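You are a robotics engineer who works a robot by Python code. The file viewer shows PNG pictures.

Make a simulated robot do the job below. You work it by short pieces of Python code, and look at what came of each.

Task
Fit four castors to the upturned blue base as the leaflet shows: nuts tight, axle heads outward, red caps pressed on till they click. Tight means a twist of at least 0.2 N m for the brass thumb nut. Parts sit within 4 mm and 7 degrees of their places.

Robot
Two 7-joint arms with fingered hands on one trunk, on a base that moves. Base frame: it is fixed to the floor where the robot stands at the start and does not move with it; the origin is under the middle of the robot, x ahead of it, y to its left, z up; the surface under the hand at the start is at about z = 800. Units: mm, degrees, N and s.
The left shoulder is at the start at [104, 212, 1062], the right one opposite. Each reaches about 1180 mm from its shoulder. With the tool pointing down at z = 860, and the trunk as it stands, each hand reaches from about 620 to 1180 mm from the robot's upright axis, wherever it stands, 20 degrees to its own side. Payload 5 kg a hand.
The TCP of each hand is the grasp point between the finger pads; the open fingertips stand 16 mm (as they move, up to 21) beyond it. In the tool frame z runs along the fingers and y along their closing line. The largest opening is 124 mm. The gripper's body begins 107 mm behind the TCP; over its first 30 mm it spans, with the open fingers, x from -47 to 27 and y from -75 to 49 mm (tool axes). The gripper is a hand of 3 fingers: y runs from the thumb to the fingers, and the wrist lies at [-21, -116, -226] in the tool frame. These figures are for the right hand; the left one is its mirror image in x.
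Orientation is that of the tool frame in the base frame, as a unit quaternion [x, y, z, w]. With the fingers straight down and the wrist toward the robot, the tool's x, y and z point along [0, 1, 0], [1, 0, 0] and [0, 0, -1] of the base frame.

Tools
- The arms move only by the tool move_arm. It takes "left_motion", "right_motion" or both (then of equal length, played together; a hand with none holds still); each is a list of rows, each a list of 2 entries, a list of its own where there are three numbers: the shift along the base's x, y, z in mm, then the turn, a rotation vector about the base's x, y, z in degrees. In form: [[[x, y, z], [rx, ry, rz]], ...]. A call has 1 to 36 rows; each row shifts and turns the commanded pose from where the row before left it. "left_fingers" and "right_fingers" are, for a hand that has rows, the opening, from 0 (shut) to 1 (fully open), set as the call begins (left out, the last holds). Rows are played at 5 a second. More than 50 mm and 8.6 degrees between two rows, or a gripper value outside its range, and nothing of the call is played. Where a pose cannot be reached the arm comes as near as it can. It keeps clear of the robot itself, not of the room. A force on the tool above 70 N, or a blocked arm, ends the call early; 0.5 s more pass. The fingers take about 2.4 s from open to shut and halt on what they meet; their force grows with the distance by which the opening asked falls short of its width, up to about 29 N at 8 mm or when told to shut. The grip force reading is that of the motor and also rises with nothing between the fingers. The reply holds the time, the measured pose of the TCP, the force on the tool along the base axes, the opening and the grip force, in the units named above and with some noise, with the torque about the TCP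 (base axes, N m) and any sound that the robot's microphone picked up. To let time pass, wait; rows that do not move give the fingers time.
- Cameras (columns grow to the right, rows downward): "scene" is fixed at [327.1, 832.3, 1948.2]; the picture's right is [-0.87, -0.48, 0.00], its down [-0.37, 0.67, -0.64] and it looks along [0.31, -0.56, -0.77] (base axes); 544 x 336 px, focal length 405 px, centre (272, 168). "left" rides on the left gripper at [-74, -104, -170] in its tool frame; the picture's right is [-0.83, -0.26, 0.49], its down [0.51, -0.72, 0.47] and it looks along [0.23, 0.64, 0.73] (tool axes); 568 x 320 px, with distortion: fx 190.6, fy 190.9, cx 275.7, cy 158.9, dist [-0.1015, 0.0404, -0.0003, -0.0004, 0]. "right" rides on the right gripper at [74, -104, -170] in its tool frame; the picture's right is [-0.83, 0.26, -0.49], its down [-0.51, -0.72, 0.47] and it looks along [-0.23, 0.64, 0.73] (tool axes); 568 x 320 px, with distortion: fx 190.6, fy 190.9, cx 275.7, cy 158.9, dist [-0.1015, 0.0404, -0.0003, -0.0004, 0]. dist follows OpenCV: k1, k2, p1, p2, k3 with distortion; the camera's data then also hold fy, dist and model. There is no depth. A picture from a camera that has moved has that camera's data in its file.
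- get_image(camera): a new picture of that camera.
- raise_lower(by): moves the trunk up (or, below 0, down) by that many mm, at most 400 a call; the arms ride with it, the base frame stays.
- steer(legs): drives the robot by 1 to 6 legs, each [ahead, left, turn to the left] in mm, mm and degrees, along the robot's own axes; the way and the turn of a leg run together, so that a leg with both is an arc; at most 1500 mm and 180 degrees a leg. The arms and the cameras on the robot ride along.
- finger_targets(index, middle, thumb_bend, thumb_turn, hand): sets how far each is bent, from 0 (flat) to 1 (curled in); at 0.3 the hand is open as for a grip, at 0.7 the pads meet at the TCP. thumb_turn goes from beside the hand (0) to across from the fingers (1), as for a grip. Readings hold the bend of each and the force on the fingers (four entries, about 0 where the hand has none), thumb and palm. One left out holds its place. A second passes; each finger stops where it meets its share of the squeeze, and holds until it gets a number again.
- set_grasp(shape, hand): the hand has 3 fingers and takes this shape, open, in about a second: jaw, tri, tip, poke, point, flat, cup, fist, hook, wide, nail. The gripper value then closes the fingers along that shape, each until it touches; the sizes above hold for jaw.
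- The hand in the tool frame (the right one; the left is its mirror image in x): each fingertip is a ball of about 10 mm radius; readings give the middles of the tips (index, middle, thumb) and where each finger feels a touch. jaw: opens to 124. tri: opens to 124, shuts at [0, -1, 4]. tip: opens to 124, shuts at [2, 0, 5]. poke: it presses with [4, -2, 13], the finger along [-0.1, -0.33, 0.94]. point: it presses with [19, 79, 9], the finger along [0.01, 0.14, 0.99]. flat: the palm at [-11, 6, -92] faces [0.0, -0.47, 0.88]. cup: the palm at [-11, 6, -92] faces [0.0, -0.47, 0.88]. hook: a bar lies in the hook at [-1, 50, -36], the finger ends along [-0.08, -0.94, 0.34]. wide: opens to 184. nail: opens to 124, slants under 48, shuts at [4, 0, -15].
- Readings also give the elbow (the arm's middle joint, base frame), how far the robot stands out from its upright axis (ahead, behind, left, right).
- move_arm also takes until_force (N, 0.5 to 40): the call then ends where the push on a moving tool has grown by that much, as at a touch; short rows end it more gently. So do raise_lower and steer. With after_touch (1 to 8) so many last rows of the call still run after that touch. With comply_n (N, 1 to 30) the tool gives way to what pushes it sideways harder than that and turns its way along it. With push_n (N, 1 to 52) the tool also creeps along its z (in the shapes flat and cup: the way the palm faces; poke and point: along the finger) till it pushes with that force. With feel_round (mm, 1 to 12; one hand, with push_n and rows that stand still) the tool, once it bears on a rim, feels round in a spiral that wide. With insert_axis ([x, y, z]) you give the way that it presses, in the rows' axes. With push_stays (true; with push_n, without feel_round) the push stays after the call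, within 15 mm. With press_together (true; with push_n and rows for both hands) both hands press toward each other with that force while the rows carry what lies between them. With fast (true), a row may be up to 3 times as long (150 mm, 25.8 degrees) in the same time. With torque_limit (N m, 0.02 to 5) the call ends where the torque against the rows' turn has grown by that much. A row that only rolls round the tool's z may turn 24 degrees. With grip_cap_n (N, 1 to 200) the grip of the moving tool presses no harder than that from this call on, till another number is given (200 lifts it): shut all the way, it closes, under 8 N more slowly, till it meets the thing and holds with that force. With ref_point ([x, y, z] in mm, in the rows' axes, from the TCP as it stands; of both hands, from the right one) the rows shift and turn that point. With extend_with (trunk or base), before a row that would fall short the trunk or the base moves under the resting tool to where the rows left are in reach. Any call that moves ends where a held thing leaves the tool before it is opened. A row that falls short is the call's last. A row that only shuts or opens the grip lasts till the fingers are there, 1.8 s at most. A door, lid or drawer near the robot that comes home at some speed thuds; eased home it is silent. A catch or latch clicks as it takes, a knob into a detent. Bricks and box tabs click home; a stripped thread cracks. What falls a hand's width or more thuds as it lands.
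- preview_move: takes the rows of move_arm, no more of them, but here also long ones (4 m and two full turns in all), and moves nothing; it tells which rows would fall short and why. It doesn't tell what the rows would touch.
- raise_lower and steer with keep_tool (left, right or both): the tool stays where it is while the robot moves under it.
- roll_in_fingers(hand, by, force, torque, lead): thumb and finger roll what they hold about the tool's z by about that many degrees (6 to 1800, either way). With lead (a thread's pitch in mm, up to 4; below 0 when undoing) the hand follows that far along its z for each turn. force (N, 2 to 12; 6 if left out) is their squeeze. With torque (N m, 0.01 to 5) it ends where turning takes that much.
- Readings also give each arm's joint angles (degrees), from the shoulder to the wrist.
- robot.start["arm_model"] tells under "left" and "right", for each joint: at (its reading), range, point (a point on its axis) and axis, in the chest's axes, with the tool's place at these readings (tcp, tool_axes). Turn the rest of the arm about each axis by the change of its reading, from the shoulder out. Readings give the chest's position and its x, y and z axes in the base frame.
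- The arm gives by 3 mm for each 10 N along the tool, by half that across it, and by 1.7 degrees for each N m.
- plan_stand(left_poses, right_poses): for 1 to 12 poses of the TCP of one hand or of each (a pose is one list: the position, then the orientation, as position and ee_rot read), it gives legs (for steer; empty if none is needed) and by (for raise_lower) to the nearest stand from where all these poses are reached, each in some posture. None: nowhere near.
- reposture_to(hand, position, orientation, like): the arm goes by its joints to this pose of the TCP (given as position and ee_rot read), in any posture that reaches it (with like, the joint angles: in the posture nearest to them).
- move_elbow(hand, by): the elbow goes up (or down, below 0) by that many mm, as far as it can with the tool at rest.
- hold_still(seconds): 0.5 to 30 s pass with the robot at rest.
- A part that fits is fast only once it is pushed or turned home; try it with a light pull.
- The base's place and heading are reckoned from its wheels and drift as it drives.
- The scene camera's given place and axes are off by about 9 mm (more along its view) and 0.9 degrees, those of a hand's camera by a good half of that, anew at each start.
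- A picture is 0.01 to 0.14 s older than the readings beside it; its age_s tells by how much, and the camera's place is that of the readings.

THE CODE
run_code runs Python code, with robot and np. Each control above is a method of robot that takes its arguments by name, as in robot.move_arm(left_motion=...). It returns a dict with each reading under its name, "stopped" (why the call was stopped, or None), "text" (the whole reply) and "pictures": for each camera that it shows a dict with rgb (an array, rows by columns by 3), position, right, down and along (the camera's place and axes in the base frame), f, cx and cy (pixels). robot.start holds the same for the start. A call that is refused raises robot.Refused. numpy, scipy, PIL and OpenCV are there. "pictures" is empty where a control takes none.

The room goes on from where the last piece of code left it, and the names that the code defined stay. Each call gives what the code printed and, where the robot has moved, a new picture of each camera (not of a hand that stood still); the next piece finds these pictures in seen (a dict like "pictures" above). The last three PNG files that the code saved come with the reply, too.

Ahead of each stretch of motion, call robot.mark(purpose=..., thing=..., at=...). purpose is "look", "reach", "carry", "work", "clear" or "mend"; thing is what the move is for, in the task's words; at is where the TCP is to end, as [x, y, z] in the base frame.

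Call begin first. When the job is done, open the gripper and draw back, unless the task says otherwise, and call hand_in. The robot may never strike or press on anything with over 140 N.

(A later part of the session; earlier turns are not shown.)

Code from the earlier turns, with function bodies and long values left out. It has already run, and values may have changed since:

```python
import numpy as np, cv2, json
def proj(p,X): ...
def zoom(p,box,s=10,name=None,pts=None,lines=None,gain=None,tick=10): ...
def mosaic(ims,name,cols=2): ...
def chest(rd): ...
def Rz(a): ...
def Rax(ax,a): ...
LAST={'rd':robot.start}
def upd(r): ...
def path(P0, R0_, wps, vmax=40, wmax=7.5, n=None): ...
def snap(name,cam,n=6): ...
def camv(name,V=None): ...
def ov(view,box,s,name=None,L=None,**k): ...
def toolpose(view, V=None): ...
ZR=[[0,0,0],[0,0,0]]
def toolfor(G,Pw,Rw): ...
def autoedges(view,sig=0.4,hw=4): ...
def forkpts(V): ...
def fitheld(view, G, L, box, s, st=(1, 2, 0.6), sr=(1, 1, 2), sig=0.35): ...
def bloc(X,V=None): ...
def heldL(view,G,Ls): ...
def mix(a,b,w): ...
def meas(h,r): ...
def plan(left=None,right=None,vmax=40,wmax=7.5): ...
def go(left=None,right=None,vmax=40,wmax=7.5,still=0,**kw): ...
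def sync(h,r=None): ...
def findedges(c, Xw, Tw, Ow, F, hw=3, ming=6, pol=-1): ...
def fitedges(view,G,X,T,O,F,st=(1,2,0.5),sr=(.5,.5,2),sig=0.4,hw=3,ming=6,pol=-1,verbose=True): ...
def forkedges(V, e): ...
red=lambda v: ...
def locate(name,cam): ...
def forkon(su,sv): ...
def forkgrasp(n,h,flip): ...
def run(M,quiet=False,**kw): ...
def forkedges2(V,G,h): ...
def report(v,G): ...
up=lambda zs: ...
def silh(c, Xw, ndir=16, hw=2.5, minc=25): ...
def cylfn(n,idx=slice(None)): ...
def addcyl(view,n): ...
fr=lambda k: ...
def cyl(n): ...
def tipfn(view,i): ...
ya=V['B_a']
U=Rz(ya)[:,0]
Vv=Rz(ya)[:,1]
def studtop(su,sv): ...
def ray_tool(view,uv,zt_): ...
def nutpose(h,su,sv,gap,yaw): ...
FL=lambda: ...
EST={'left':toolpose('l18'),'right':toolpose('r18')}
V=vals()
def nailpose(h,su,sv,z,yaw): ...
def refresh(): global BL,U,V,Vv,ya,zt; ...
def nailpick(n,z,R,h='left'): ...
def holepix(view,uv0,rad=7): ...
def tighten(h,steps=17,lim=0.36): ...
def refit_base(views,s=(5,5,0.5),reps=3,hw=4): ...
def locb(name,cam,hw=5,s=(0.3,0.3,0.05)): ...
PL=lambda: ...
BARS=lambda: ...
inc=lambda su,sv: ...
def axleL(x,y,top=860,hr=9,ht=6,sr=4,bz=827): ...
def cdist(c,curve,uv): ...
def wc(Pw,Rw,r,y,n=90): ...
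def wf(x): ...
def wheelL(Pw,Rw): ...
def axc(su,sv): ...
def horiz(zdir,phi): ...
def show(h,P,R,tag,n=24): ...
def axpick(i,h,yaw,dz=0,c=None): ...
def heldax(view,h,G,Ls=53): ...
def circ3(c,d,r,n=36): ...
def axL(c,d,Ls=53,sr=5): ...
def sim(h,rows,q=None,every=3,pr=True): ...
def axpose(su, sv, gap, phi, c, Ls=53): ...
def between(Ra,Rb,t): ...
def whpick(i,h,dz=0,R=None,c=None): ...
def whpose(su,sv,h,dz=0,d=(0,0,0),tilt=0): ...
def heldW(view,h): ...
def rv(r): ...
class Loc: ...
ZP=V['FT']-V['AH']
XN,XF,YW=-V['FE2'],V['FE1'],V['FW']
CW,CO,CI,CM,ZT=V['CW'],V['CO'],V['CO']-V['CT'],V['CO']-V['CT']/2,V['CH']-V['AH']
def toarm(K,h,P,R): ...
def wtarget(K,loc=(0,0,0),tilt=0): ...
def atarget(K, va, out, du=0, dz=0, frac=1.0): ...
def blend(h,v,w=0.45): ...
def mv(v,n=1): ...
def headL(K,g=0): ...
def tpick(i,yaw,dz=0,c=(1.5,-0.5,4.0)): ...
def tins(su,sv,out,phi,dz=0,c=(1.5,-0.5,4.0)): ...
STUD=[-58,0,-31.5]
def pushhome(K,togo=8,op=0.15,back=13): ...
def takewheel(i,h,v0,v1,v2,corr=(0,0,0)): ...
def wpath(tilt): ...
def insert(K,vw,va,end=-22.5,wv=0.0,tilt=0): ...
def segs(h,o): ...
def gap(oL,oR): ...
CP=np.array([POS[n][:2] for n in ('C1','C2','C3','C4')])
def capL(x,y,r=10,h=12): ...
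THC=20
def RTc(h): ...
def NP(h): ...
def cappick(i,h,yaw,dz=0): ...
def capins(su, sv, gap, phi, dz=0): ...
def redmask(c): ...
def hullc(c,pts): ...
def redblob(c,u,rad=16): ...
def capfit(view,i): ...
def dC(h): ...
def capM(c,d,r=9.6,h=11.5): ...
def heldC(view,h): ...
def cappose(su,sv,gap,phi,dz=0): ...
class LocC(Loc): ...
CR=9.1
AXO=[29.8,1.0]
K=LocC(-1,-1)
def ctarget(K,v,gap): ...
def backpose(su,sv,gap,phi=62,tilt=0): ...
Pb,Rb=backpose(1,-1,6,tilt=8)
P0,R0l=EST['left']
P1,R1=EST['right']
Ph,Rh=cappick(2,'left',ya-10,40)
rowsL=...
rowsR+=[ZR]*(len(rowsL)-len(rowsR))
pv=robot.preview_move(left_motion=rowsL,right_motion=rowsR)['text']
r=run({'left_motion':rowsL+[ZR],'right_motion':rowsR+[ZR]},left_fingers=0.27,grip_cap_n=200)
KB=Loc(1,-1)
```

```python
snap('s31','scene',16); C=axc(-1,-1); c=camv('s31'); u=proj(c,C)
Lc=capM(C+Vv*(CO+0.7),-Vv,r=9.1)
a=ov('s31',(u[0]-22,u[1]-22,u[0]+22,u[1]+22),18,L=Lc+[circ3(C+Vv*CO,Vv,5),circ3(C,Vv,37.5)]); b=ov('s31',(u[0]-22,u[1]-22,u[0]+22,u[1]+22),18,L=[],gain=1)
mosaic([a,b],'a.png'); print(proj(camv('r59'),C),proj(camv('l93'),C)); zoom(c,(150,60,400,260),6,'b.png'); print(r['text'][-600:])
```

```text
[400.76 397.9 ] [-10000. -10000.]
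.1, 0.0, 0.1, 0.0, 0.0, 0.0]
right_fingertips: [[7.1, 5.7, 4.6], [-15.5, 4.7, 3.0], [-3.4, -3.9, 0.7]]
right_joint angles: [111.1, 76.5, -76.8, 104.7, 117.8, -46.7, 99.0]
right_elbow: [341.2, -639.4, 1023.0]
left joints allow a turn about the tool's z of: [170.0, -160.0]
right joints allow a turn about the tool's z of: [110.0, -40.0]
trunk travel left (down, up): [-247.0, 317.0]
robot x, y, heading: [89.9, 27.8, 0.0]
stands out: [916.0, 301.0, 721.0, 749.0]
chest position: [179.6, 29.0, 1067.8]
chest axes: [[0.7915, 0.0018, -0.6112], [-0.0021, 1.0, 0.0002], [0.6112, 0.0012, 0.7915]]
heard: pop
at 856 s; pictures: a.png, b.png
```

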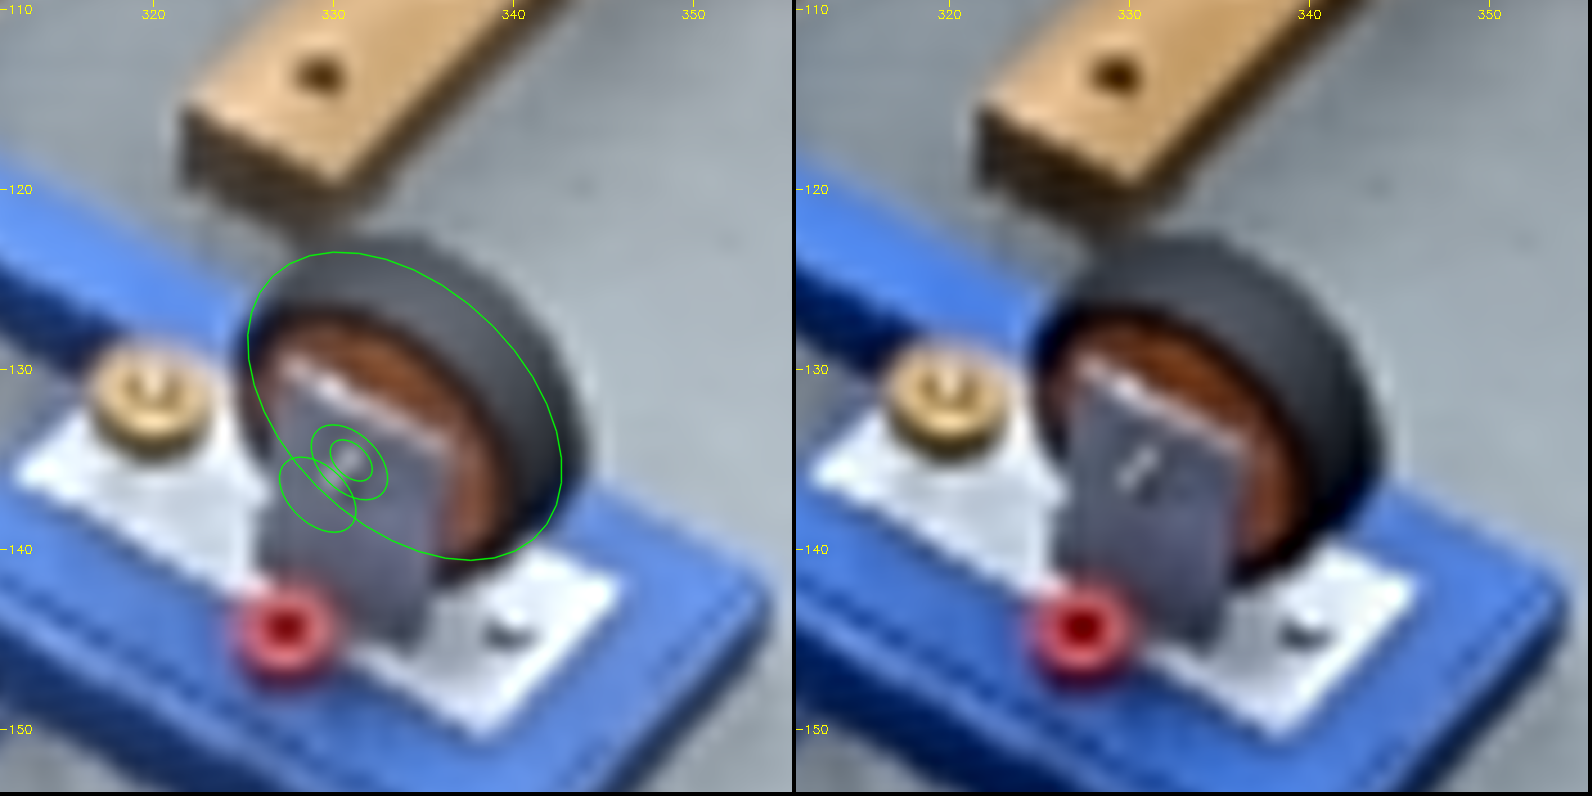

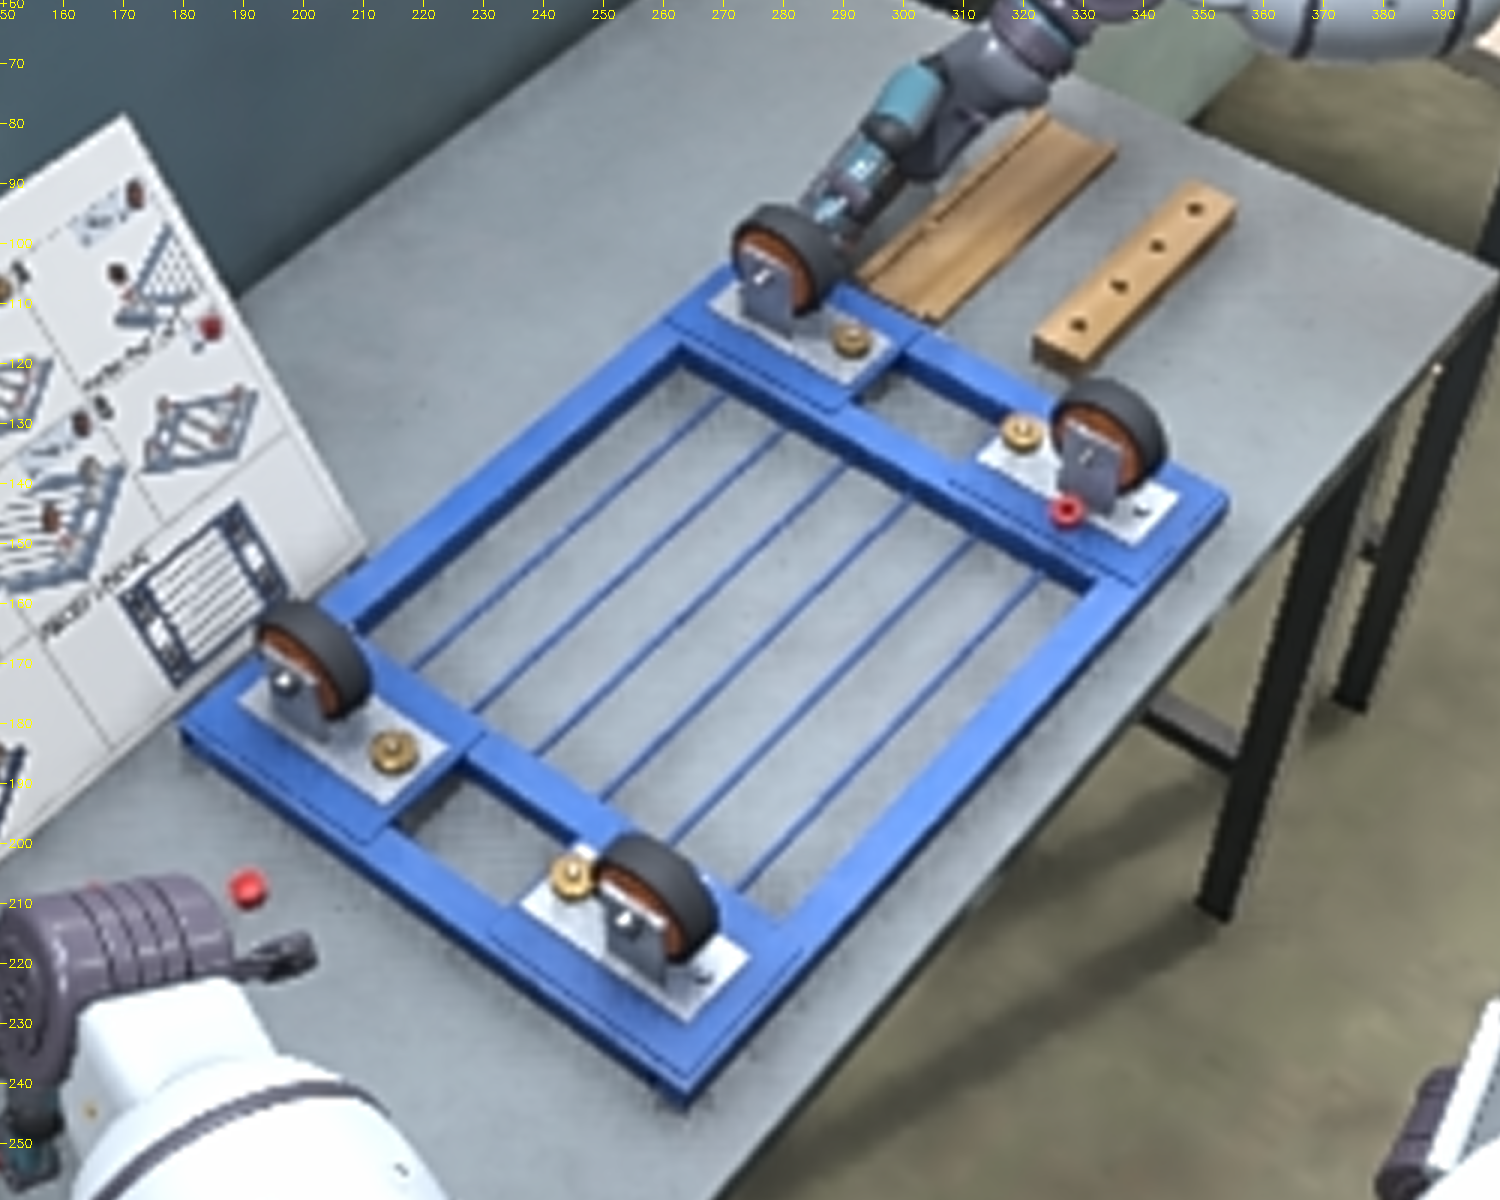

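```python
from PIL import Image
for nm,cam in [('s32','scene'),('l94','left'),('r60','right')]:
    c=snap(nm,cam)
    im=Image.fromarray(np.clip(c['rgb'],0,255).astype(np.uint8)); im=im.resize((im.width*3,im.height*3),Image.BICUBIC); im.save(nm+'.png')
```

```text
at 862 s; pictures: s32.png, l94.png, r60.png
```

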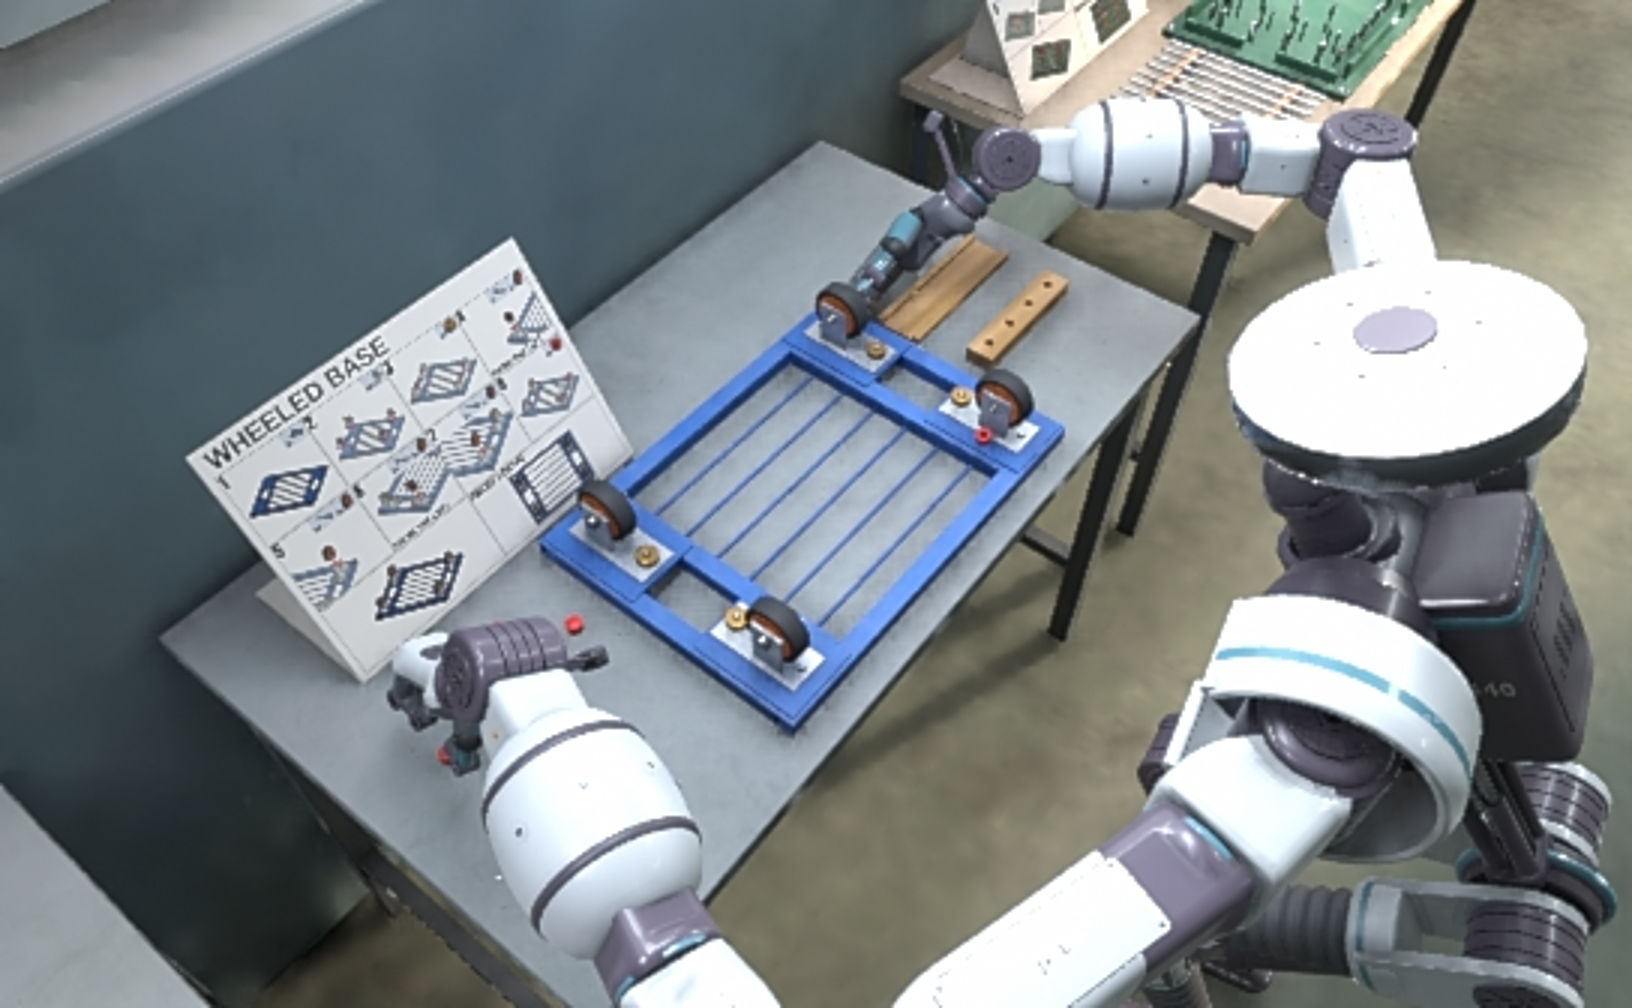

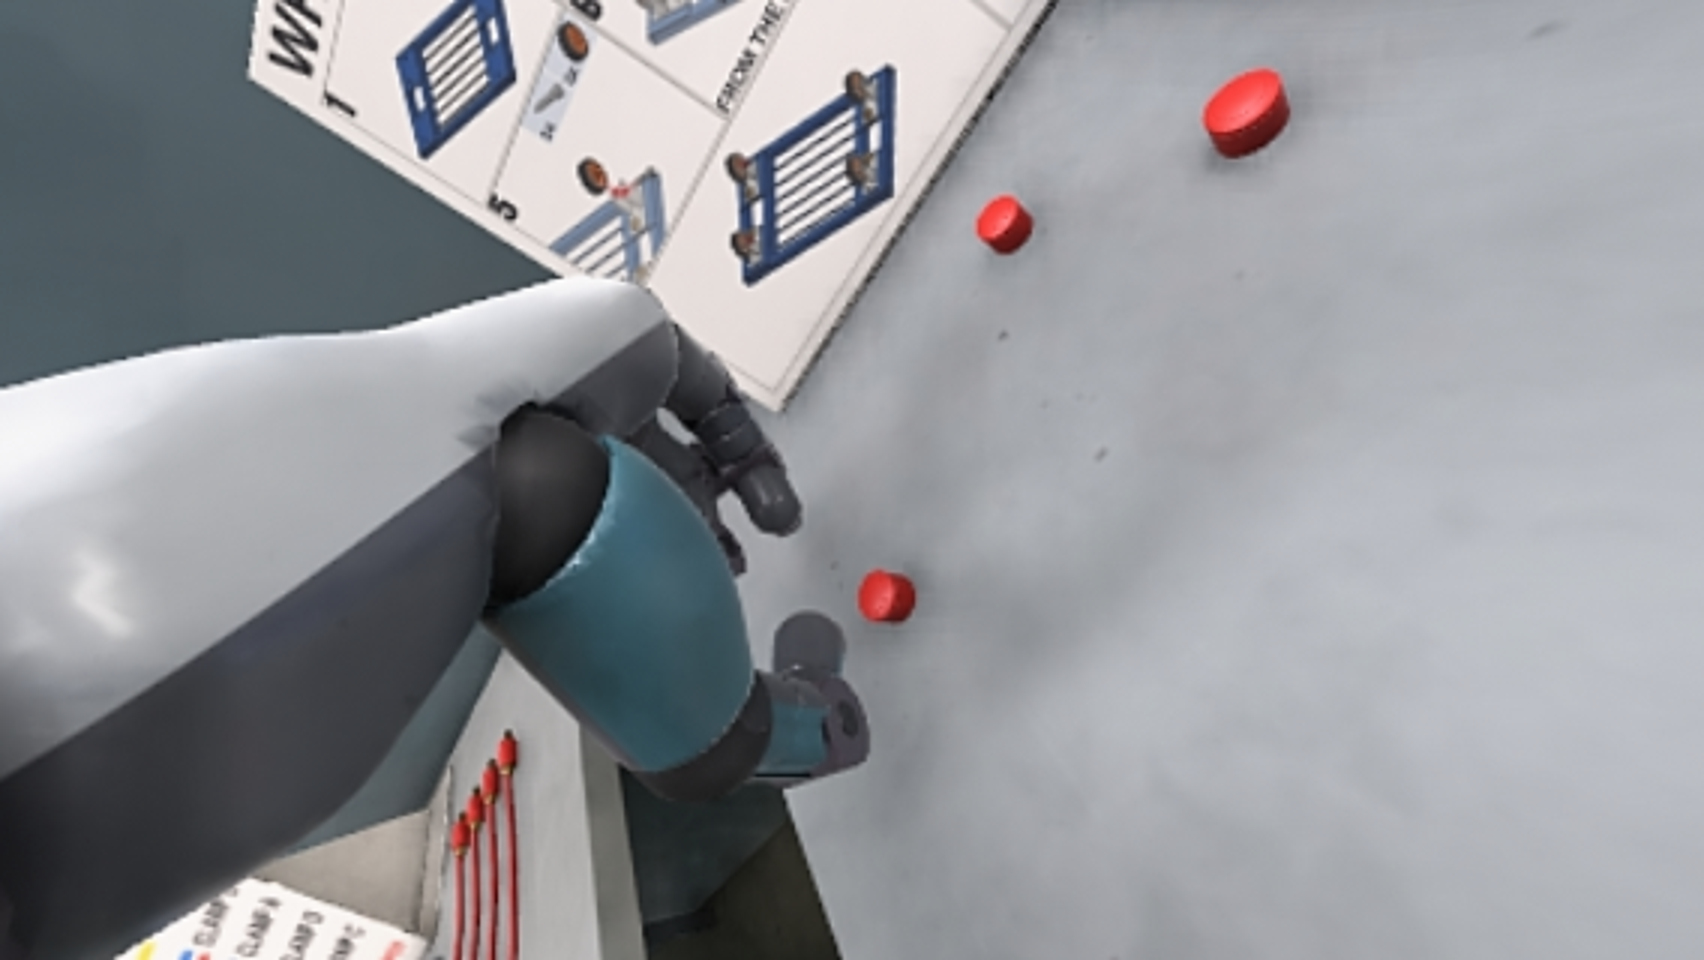

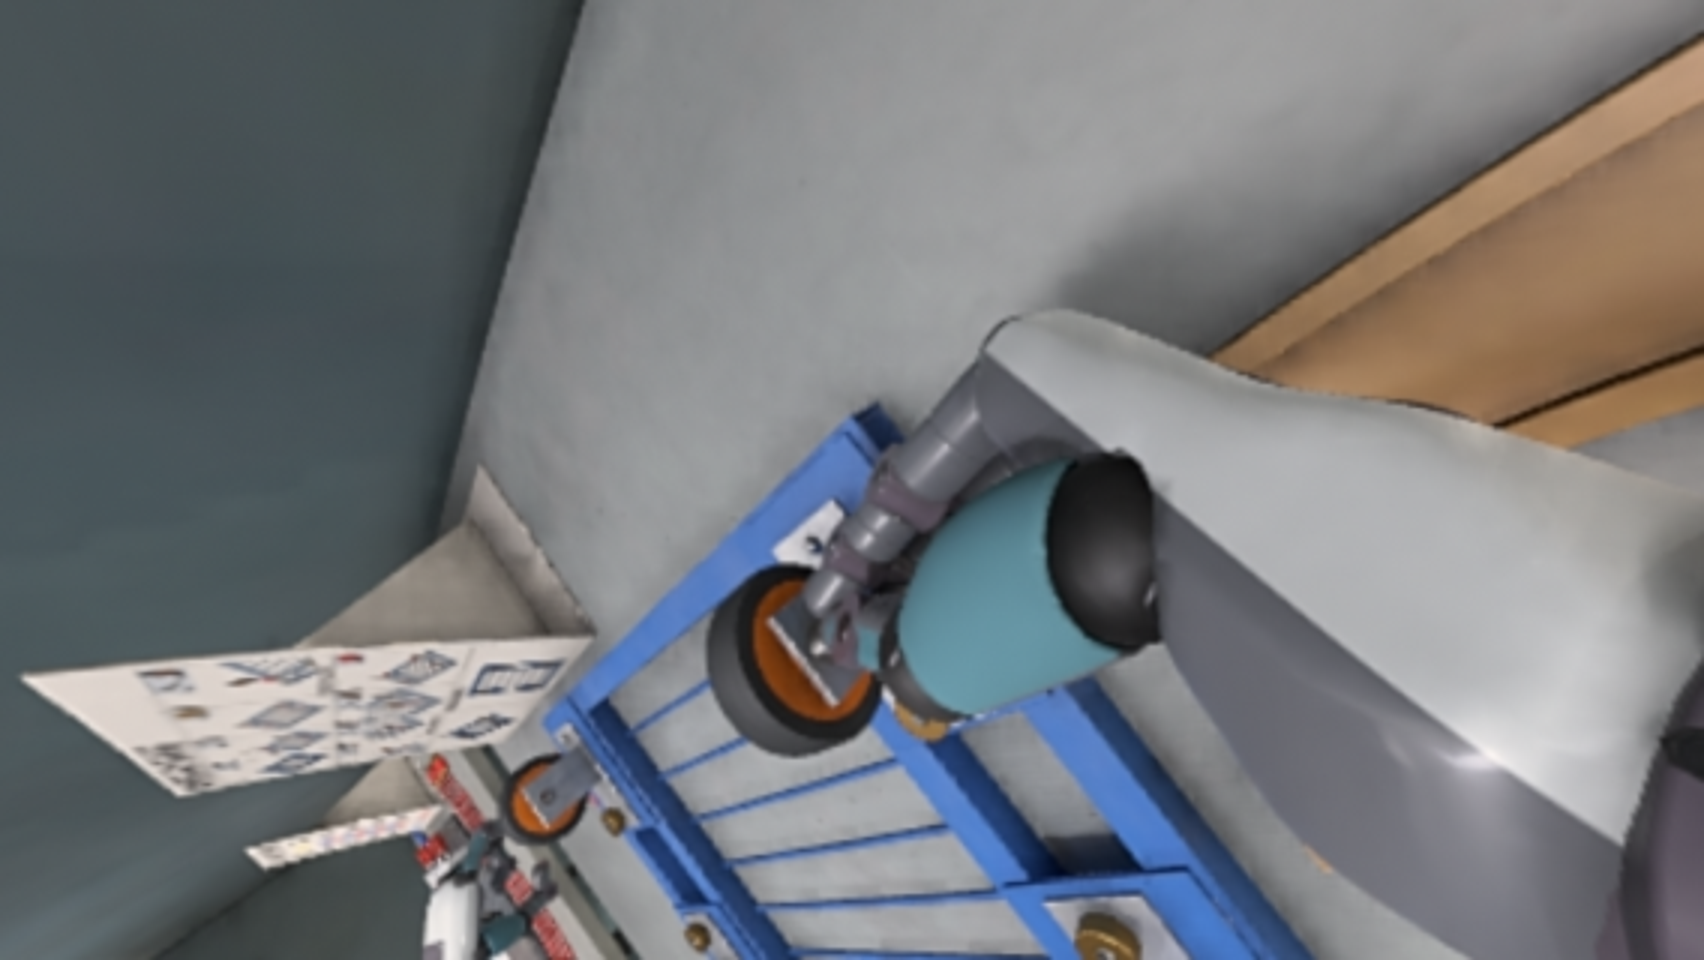

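```python
print(capfit('l94',2),capfit('l93',2))
print(toolpose('l94')[0],toolpose('l93')[0],EST['left'][0], cappick(2,'left',ya-10))
print(XN,XF,YW,ZP,CW,CO,CI,CM,ZT,STUD,THC)
```

```text
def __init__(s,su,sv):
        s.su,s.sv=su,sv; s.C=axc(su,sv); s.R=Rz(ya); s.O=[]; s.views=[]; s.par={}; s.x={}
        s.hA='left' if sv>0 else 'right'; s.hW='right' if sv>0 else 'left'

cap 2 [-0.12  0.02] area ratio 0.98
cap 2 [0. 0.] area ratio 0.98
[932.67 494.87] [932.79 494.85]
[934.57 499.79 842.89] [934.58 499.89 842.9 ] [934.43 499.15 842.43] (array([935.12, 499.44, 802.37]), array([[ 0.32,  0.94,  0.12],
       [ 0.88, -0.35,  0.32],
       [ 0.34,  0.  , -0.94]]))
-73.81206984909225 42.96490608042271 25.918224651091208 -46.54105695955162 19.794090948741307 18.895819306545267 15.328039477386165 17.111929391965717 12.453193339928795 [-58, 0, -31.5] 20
at 862 s; pictures: none, as the robot has not moved
```

```python
blend('left','l94',0.35)
P,R=cappick(2,'left',ya-10)
robot.mark(purpose='reach',thing='red cap',at=P.tolist())
r=go(left=[(P+[0,0,10],R)],vmax=20,quiet=True)
r=go(left=[(P,R)],vmax=4,until_force=3)
r=run({'left_motion':[ZR]*4},left_fingers=0,grip_cap_n=10)
print(r.get('left_touch'))
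snap('l95','left'); ov('l95',(220,140,320,240),9,'a.png',L=capL(*CP[2],r=9.1,h=11.5)+capM(*heldC('l95','left'),r=9.1))
```

```text
left aim [935.12 499.44 802.37] off [-0.42 -0.14  0.23] cam off [ 0.77 -0.9   0.18] ang [ 0.04 -0.01  0.04]
t 864.8 stopped: None
  left P [934.7, 499.3, 802.6] F [-1.0, -0.8, 0.2] M [0.01, -0.03, -0.03] w 34.5 grip 0.0 ff [0.0, 0.0, 0.1, 0.1, 0.1, 0.1] 
     q [124.3, 68.0, -89.7, 97.7, 61.5, -54.3, 12.0] elb [404.4, 671.3, 1041.2] tips [[-3.8, 26.6, -15.2], [12.8, -4.1, -56.6], [-3.1, -27.5, -16.3]]
  >> left joints allow a turn about the tool's z of: [170.0, -160.0]
left aim [935.31 499.22 802.42] off [-0.11 -0.72  1.48] cam off [-0.73  0.31  0.87] ang [-0.    0.03  0.1 ]
t 867.3 stopped: None
  left P [935.2, 498.5, 803.9] F [-0.3, 0.6, 1.3] M [0.0, 0.03, 0.01] w 10.0 grip 9.7 ff [8.1, 0.0, 0.0, 0.1, 8.1, 0.0] 
     q [124.4, 68.0, -89.7, 97.7, 61.5, -54.3, 12.0] elb [404.2, 669.3, 1046.5] tips [[-5.9, 13.3, -14.0], [13.7, -3.9, -69.0], [-3.5, -19.3, -17.4]]
  >> left joints allow a turn about the tool's z of: [170.0, -160.0]
[[-1.0, 6.2, -6.3], None, [-2.4, -12.2, -7.5]]
at 868 s; pictures: scene, left, a.png
```

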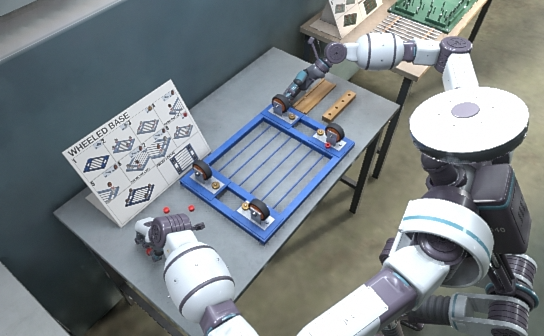

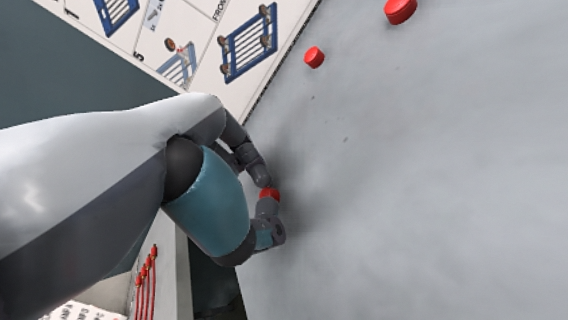

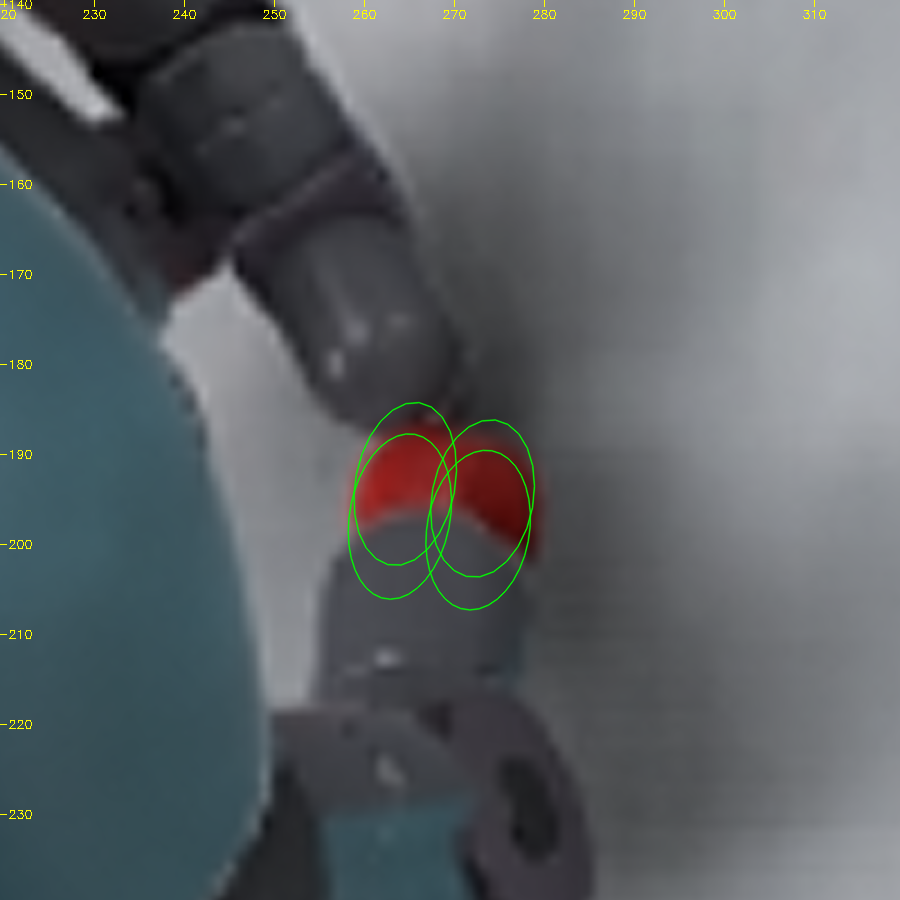

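```python
cp,cR=chest(LAST['rd'])
HP={'idxPIP':([-6,45,-55],11),'idxMCP':([-6,40,-100],13),'midPIP':([16,45,-55],11),'midMCP':([20,40,-100],13),'body1':([47,49,-107],0),'body2':([-27,49,-107],0),'body3':([47,49,-137],0),'thumb':([0,-50,-60],14)}
for phi in (30,38,45):
    P,R=cappose(1,-1,0,phi); print('phi',phi,P,'z axis',R[:,2])
    print({k:(np.round((P+R@np.array(p)-[773.2,6.2,0])@Rz(ya)-[0,0,r_])).tolist() for k,(p,r_) in HP.items()})
    show('left',P,R,'')
print([k for k in V.keys() if not k.startswith('v')])
print({k:round(float(V[k]),1) for k in V.keys() if not k.startswith('v')})
```

```text
phi 30 [ 863.2  -207.42  874.4 ] z axis [-0.33 -0.89 -0.3 ]
{'idxPIP': [178.0, -145.0, 862.0], 'idxMCP': [181.0, -102.0, 876.0], 'midPIP': [167.0, -137.0, 844.0], 'midMCP': [169.0, -93.0, 855.0], 'body1': [165.0, -78.0, 843.0], 'body2': [200.0, -103.0, 904.0], 'body3': [170.0, -49.0, 852.0], 'thumb': [93.0, -138.0, 903.0]}
 left 14 mg 47 q [109.  24. -74.  95.  82. -42.  95.] elb [625. 409. 924.] wr [831.  21. 982.] elbz (705, 1212)
phi 38 [ 862.53 -207.3   874.25] z axis [-0.37 -0.89 -0.27]
{'idxPIP': [176.0, -145.0, 855.0], 'idxMCP': [182.0, -102.0, 868.0], 'midPIP': [164.0, -137.0, 839.0], 'midMCP': [167.0, -93.0, 849.0], 'body1': [160.0, -78.0, 838.0], 'body2': [202.0, -103.0, 893.0], 'body3': [166.0, -49.0, 846.0], 'thumb': [99.0, -138.0, 907.0]}
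 left 11 mg 47 q [115.  24. -81.  92.  93. -42.  96.] elb [635. 408. 964.] wr [846.  19. 990.] elbz (773, 1267)
phi 45 [ 861.93 -207.19  874.2 ] z axis [-0.4  -0.88 -0.24]
{'idxPIP': [174.0, -145.0, 849.0], 'idxMCP': [182.0, -102.0, 861.0], 'midPIP': [160.0, -137.0, 834.0], 'midMCP': [164.0, -93.0, 844.0], 'body1': [154.0, -78.0, 834.0], 'body2': [204.0, -103.0, 883.0], 'body3': [162.0, -49.0, 841.0], 'thumb': [104.0, -138.0, 910.0]}
 left 6 mg 38 q [ 96.  15. -51.  89.  78. -68.  96.] elb [605. 336. 826.] wr [860.  16. 996.] elbz (733, 1272)
['scene_t0', 'scene_r0', 'scene_t1', 'scene_r1', 'scene_t2', 'scene_r2', 'left_t0', 'left_r0', 'left_t1', 'left_r1', 'left_t2', 'left_r2', 'right_t0', 'right_r0', 'right_t1', 'right_r1', 'right_t2', 'right_r2', 'zt', 'B_x', 'B_y', 'B_a', 'F1_x', 'F1_y', 'F1_a', 'F2_x', 'F2_y', 'F2_a', 'F3_x', 'F3_y', 'F3_a', 'F4_x', 'F4_y', 'F4_a', 'BU', 'BV', 'BH', 'PT', 'SU', 'SV', 'PU', 'SH', 'PH', 'FT', 'FW', 'FP', 'FS', 'FE1', 'FE2', 'CW', 'CH', 'CO', 'CT', 'AH', 'NH', 'KH', 'N1_x', 'N1_y', 'N2_x', 'N2_y', 'N3_x', 'N3_y', 'N4_x', 'N4_y', 'C1_x', 'C1_y', 'C2_x', 'C2_y', 'C3_x', 'C3_y', 'C4_x', 'C4_y', 'od_x', 'od_y', 'od_a', 'PLU0', 'PLU1', 'PLV0', 'PLV1', 'BSP', 'BZ', 'IU', 'IV', 'WV2', 'FZ', 'NR', 'KR', 'NZ0', 'NHs']
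{'scene_t0': -1.7, 'scene_r0': 0.6, 'scene_t1': 4.3, 'scene_r1': -0.7, 'scene_t2': 1.4, 'scene_r2': -0.1, 'left_t0': 1.3, 'left_r0': 0.6, 'left_t1': 1.3, 'left_r1': -0.6, 'left_t2': 9.3, 'left_r2': -0.4, 'right_t0': -3.2, 'right_r0': 0.3, 'right_t1': -5.2, 'right_r1': -0.3, 'right_t2': 6.4, 'right_r2': -0.1, 'zt': 801.0, 'B_x': 773.2, 'B_y': 6.2, 'B_a': -10.2, 'F1_x': 723.2, 'F1_y': 431.4, 'F1_a': 91.6, 'F2_x': 838.3, 'F2_y': 466.5, 'F2_a': -87.8, 'F3_x': 1069.0, 'F3_y': -163.1, 'F3_a': 160.7, 'F4_x': 1003.1, 'F4_y': -348.9, 'F4_a': 212.7, 'BU': 190.0, 'BV': 269.9, 'BH': 24.5, 'PT': 3.2, 'SU': 67.1, 'SV': 214.7, 'PU': 157.1, 'SH': 19.8, 'PH': 8.4, 'FT': 4.0, 'FW': 25.9, 'FP': 32.1, 'FS': 58.0, 'FE1': 43.0, 'FE2': 73.8, 'CW': 19.8, 'CH': 63.0, 'CO': 18.9, 'CT': 3.6, 'AH': 50.5, 'NH': 13.5, 'KH': 12.1, 'N1_x': 835.1, 'N1_y': 354.3, 'N2_x': 902.0, 'N2_y': 388.7, 'N3_x': 980.1, 'N3_y': 460.0, 'N4_x': 1051.7, 'N4_y': -36.3, 'C1_x': 912.7, 'C1_y': 303.4, 'C2_x': 980.8, 'C2_y': 349.6, 'C3_x': 933.5, 'C3_y': 495.1, 'C4_x': 718.1, 'C4_y': 534.9, 'od_x': -1.2, 'od_y': -1.2, 'od_a': 0.0, 'PLU0': 45.7, 'PLU1': 185.5, 'PLV0': 165.3, 'PLV1': 264.3, 'BSP': 50.0, 'BZ': 3.1, 'IU': 165.3, 'IV': 157.7, 'WV2': 245.0, 'FZ': -0.0, 'NR': 14.0, 'KR': 10.0, 'NZ0': 0.5, 'NHs': 12.0}
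at 868 s; pictures: none, as the robot has not moved
```

```python
P0,R0l=EST['left']; PG,RG=cappose(1,-1,22,35)
wps=[(P0+[0,0,25],R0l),(P0+[-25,-25,110],between(R0l,RG,0.12)),(np.array([860,300,1000.]),between(R0l,RG,0.45)),(np.array([855,60,985.]),between(R0l,RG,0.8)),(PG+Vv*75+[0,0,30],RG),(PG+Vv*20+[0,0,3],RG),(PG,RG)]
rows=path(P0,R0l,wps,vmax=45,wmax=7.5); print(len(rows))
o=sim('left',rows,every=2)
W4=[axc(su,sv) for su in(1,-1) for sv in(1,-1)]
def clr(h,o):
    out=[]
    for oo in o:
        g=1e9
        for a,b,r1 in segs(h,oo):
            t=np.linspace(0,1,25)[:,None]; A_=a+t*(b-a)
            g=min(g,min(np.linalg.norm(A_-w,axis=1).min()-r1-40 for w in W4))
        out.append(round(g))
    return out
print(clr('left',o))
print(robot.preview_move(left_motion=rows)['text'][:600])
```

```text
21
0 [935. 499. 824.] q [126.  68. -89.  98.  63. -56.  11.] e 0.4 elb [ 405.  672. 1049.] wr [ 806.  486. 1043.] tip [942. 518. 770.]
2 [915. 481. 901.] q [131.  68. -86.  97.  75. -65.  11.] e 0.0 elb [ 406.  671. 1072.] wr [ 806.  490. 1130.] tip [916. 492. 844.]
4 [889. 430. 955.] q [135.  66. -83.  96.  85. -74.  18.] e 0.0 elb [ 419.  664. 1087.] wr [ 805.  473. 1191.] tip [883. 431. 897.]
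6 [866. 347. 993.] q [136.  62. -80.  98.  94. -78.  32.] e 0.0 elb [ 443.  649. 1099.] wr [ 805.  428. 1226.] tip [853. 336. 937.]
8 [ 859.  264. 1000.] q [135.  59. -79.  98. 100. -76.  44.] e 0.0 elb [ 471.  631. 1097.] wr [ 816.  382. 1221.] tip [841. 242. 949.]
10 [856. 178. 996.] q [132.  54. -79.  99. 104. -71.  56.] e 0.0 elb [ 501.  609. 1087.] wr [ 826.  329. 1198.] tip [836. 147. 951.]
12 [855.  91. 988.] q [129.  50. -79. 100. 106. -64.  67.] e 0.0 elb [ 531.  583. 1072.] wr [ 833.  272. 1166.] tip [833.  51. 952.]
14 [860.  11. 971.] q [126.  44. -79. 100. 106. -55.  76.] e 0.0 elb [ 562.  550. 1051.] wr [ 840.  213. 1124.] tip [837. -35. 943.]
16 [875. -65. 930.] q [121.  38. -81.  97. 104. -47.  82.] e 0.0 elb [ 592.  507. 1017.] wr [ 855.  153. 1059.] tip [ 854. -115.  909.]
18 [ 876. -140.  888.] q [118.  31. -83.  94. 100. -39.  88.] e 0.0 elb [616. 460. 988.] wr [ 854.   87. 1001.] tip [ 855. -192.  872.]
20 [ 867. -186.  874.] q [118.  27. -85.  94.  96. -37.  93.] e 0.3 elb [631. 429. 986.] wr [844.  41. 987.] tip [ 846. -237.  858.]
[158, 179, 203, 197, 175, 151, 126, 104, 83, 69, 66, 76, 92, 94, 97, 100, 80, 50, 14, -16, -32]
every row is in reach
left fingertips at the last pose, as now bent (base frame): [[885.0, -177.0, 875.0], [884.0, -116.0, 886.0], [858.0, -169.0, 892.0]]
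at 872 s; pictures: scene
```

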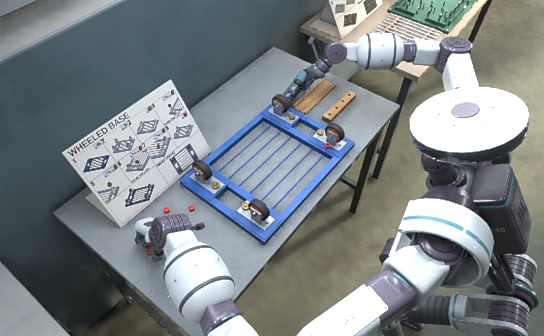

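```python
robot.mark(purpose='carry',thing='red cap',at=PG.tolist())
rows=path(P0,R0l,wps[:5],vmax=45,wmax=7.5)
r=run({'left_motion':rows},left_fingers=0,grip_cap_n=13,quiet=True); print(r['left_elbow'],r['left_gripper_width'],r['stopped'])
if not r['stopped'] and r['left_elbow'][2]>985:
    r=go(left=[(PG+Vv*20+[0,0,3],RG),(PG,RG)],vmax=25)
    print(r.get('left_touch'))
snap('l96','left'); snap('r61','right')
K=LocC(1,-1); K.ov('l96',(230,150,330,240),11,'a.png',L=K.L('l96')); zoom(camv('l96'),(230,150,330,240),11,'b.png',gain=True)
```

```text
[606.0, 478.3, 994.5] 8.3 None
left aim [ 866.68 -185.69  874.29] off [-1.78  0.49  0.81] cam off [-1.19  0.45  0.24] ang [-0.08 -0.12  0.11]
t 878.2 stopped: None
  left P [864.9, -185.2, 875.1] F [0.2, -0.3, -0.3] M [0.01, 0.01, 0.0] w 8.0 grip 13.2 ff [11.1, 0.1, 0.0, 0.0, 11.1, 0.0] 
     q [117.7, 27.3, -85.2, 93.6, 95.2, -36.6, 93.6] elb [629.4, 431.1, 985.3] tips [[-5.9, 13.3, -14.0], [13.4, -2.8, -71.2], [-2.9, -20.4, -14.5]]
  >> left joints allow a turn about the tool's z of: [180.0, -140.0]
[[-0.6, 6.6, -5.9], None, [-2.7, -12.8, -6.5]]
at 879 s; pictures: scene, left, a.png, b.png
```

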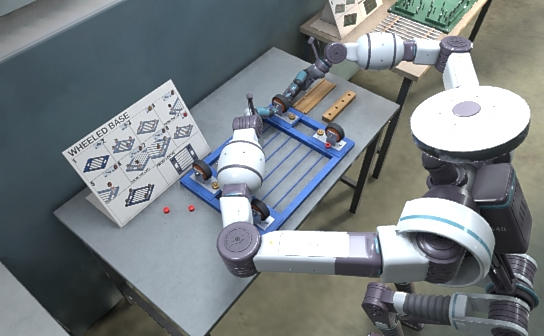

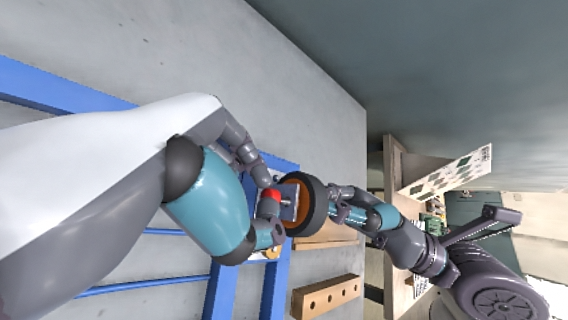

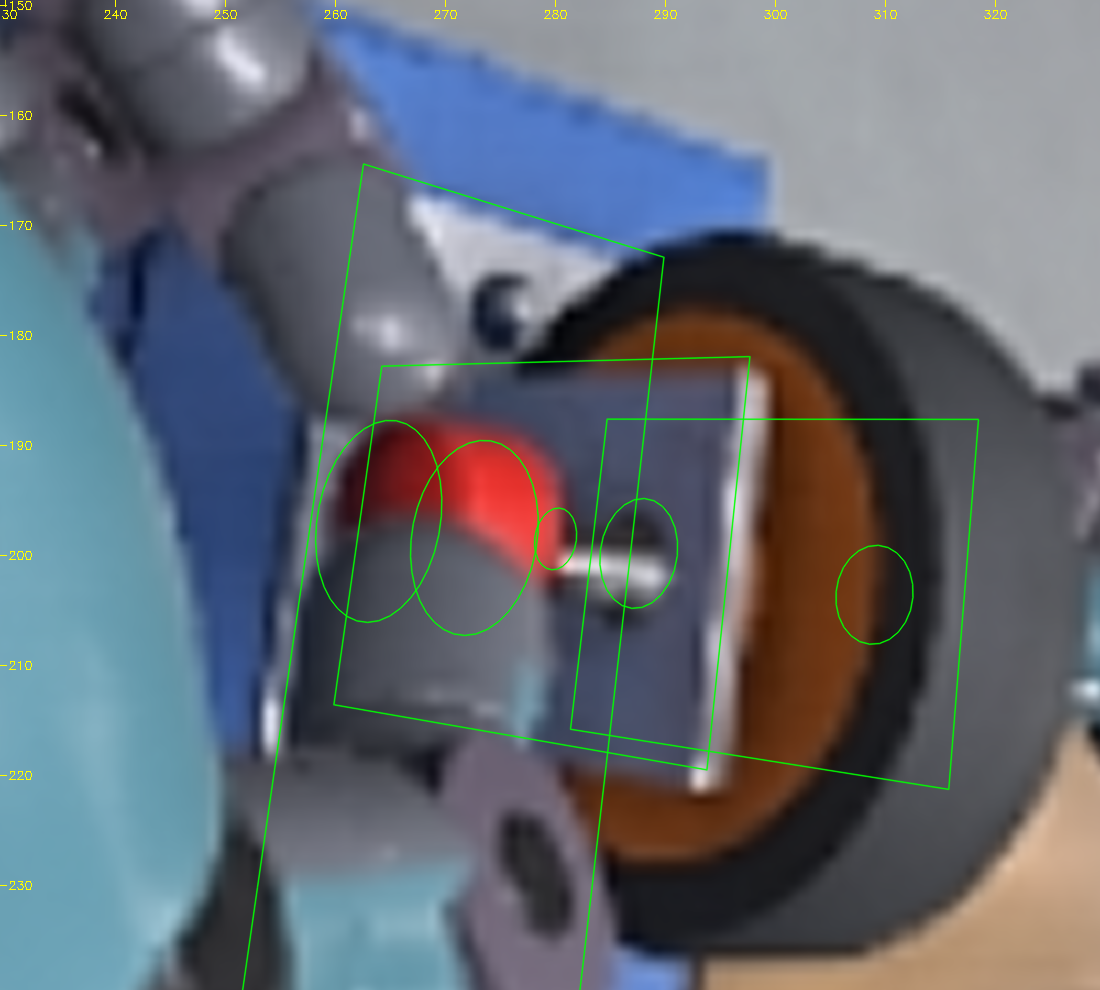

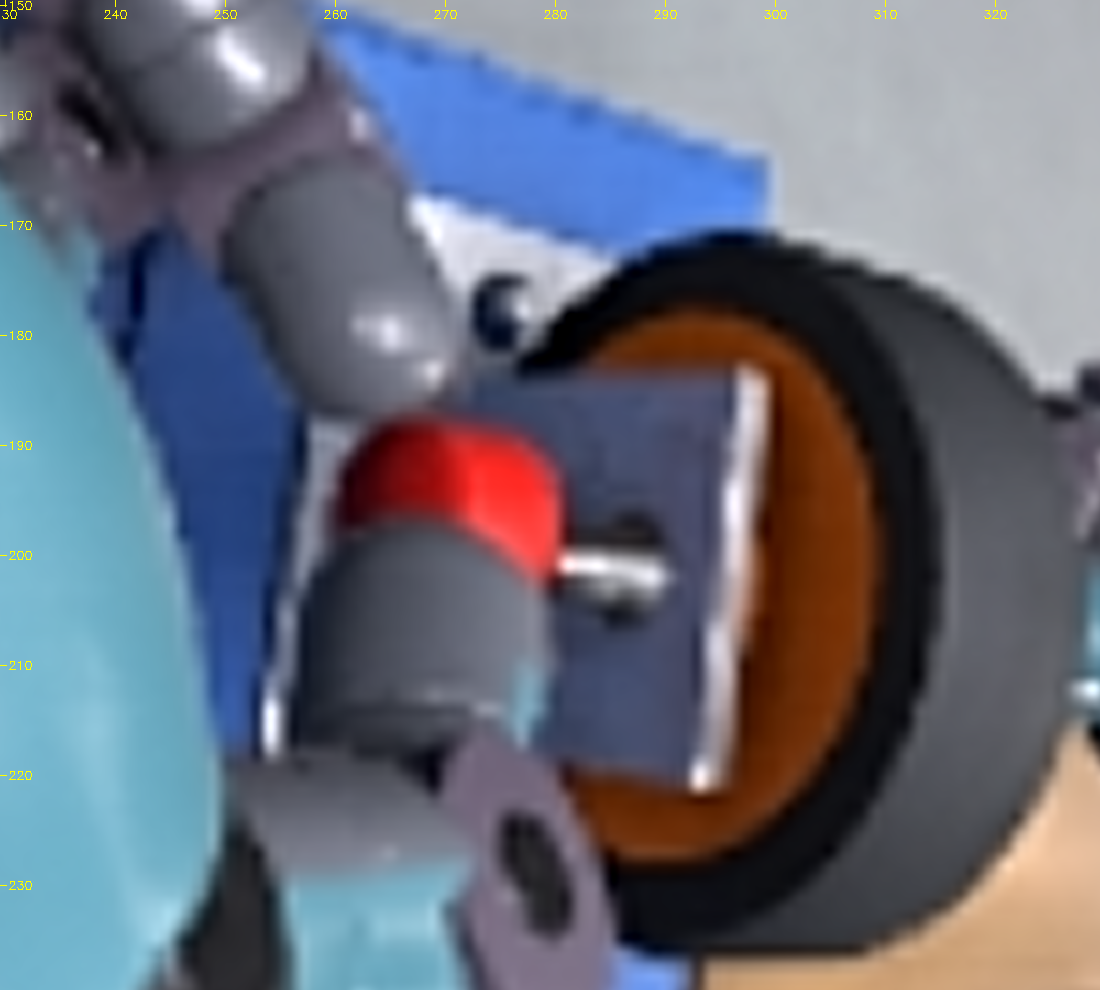

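```python
zoom(camv('l96'),(250,178,305,226),22,'a.png',gain=True)
print([(o[0],o[2],o[3]) for o in K.O], CR, AXO)
K.ov('r61',(230,170,330,260),11,'b.png',L=K.L('l96')+headL(K))
```

```text
[] 9.1 [29.8, 1.0]
at 879 s; pictures: a.png, b.png
```

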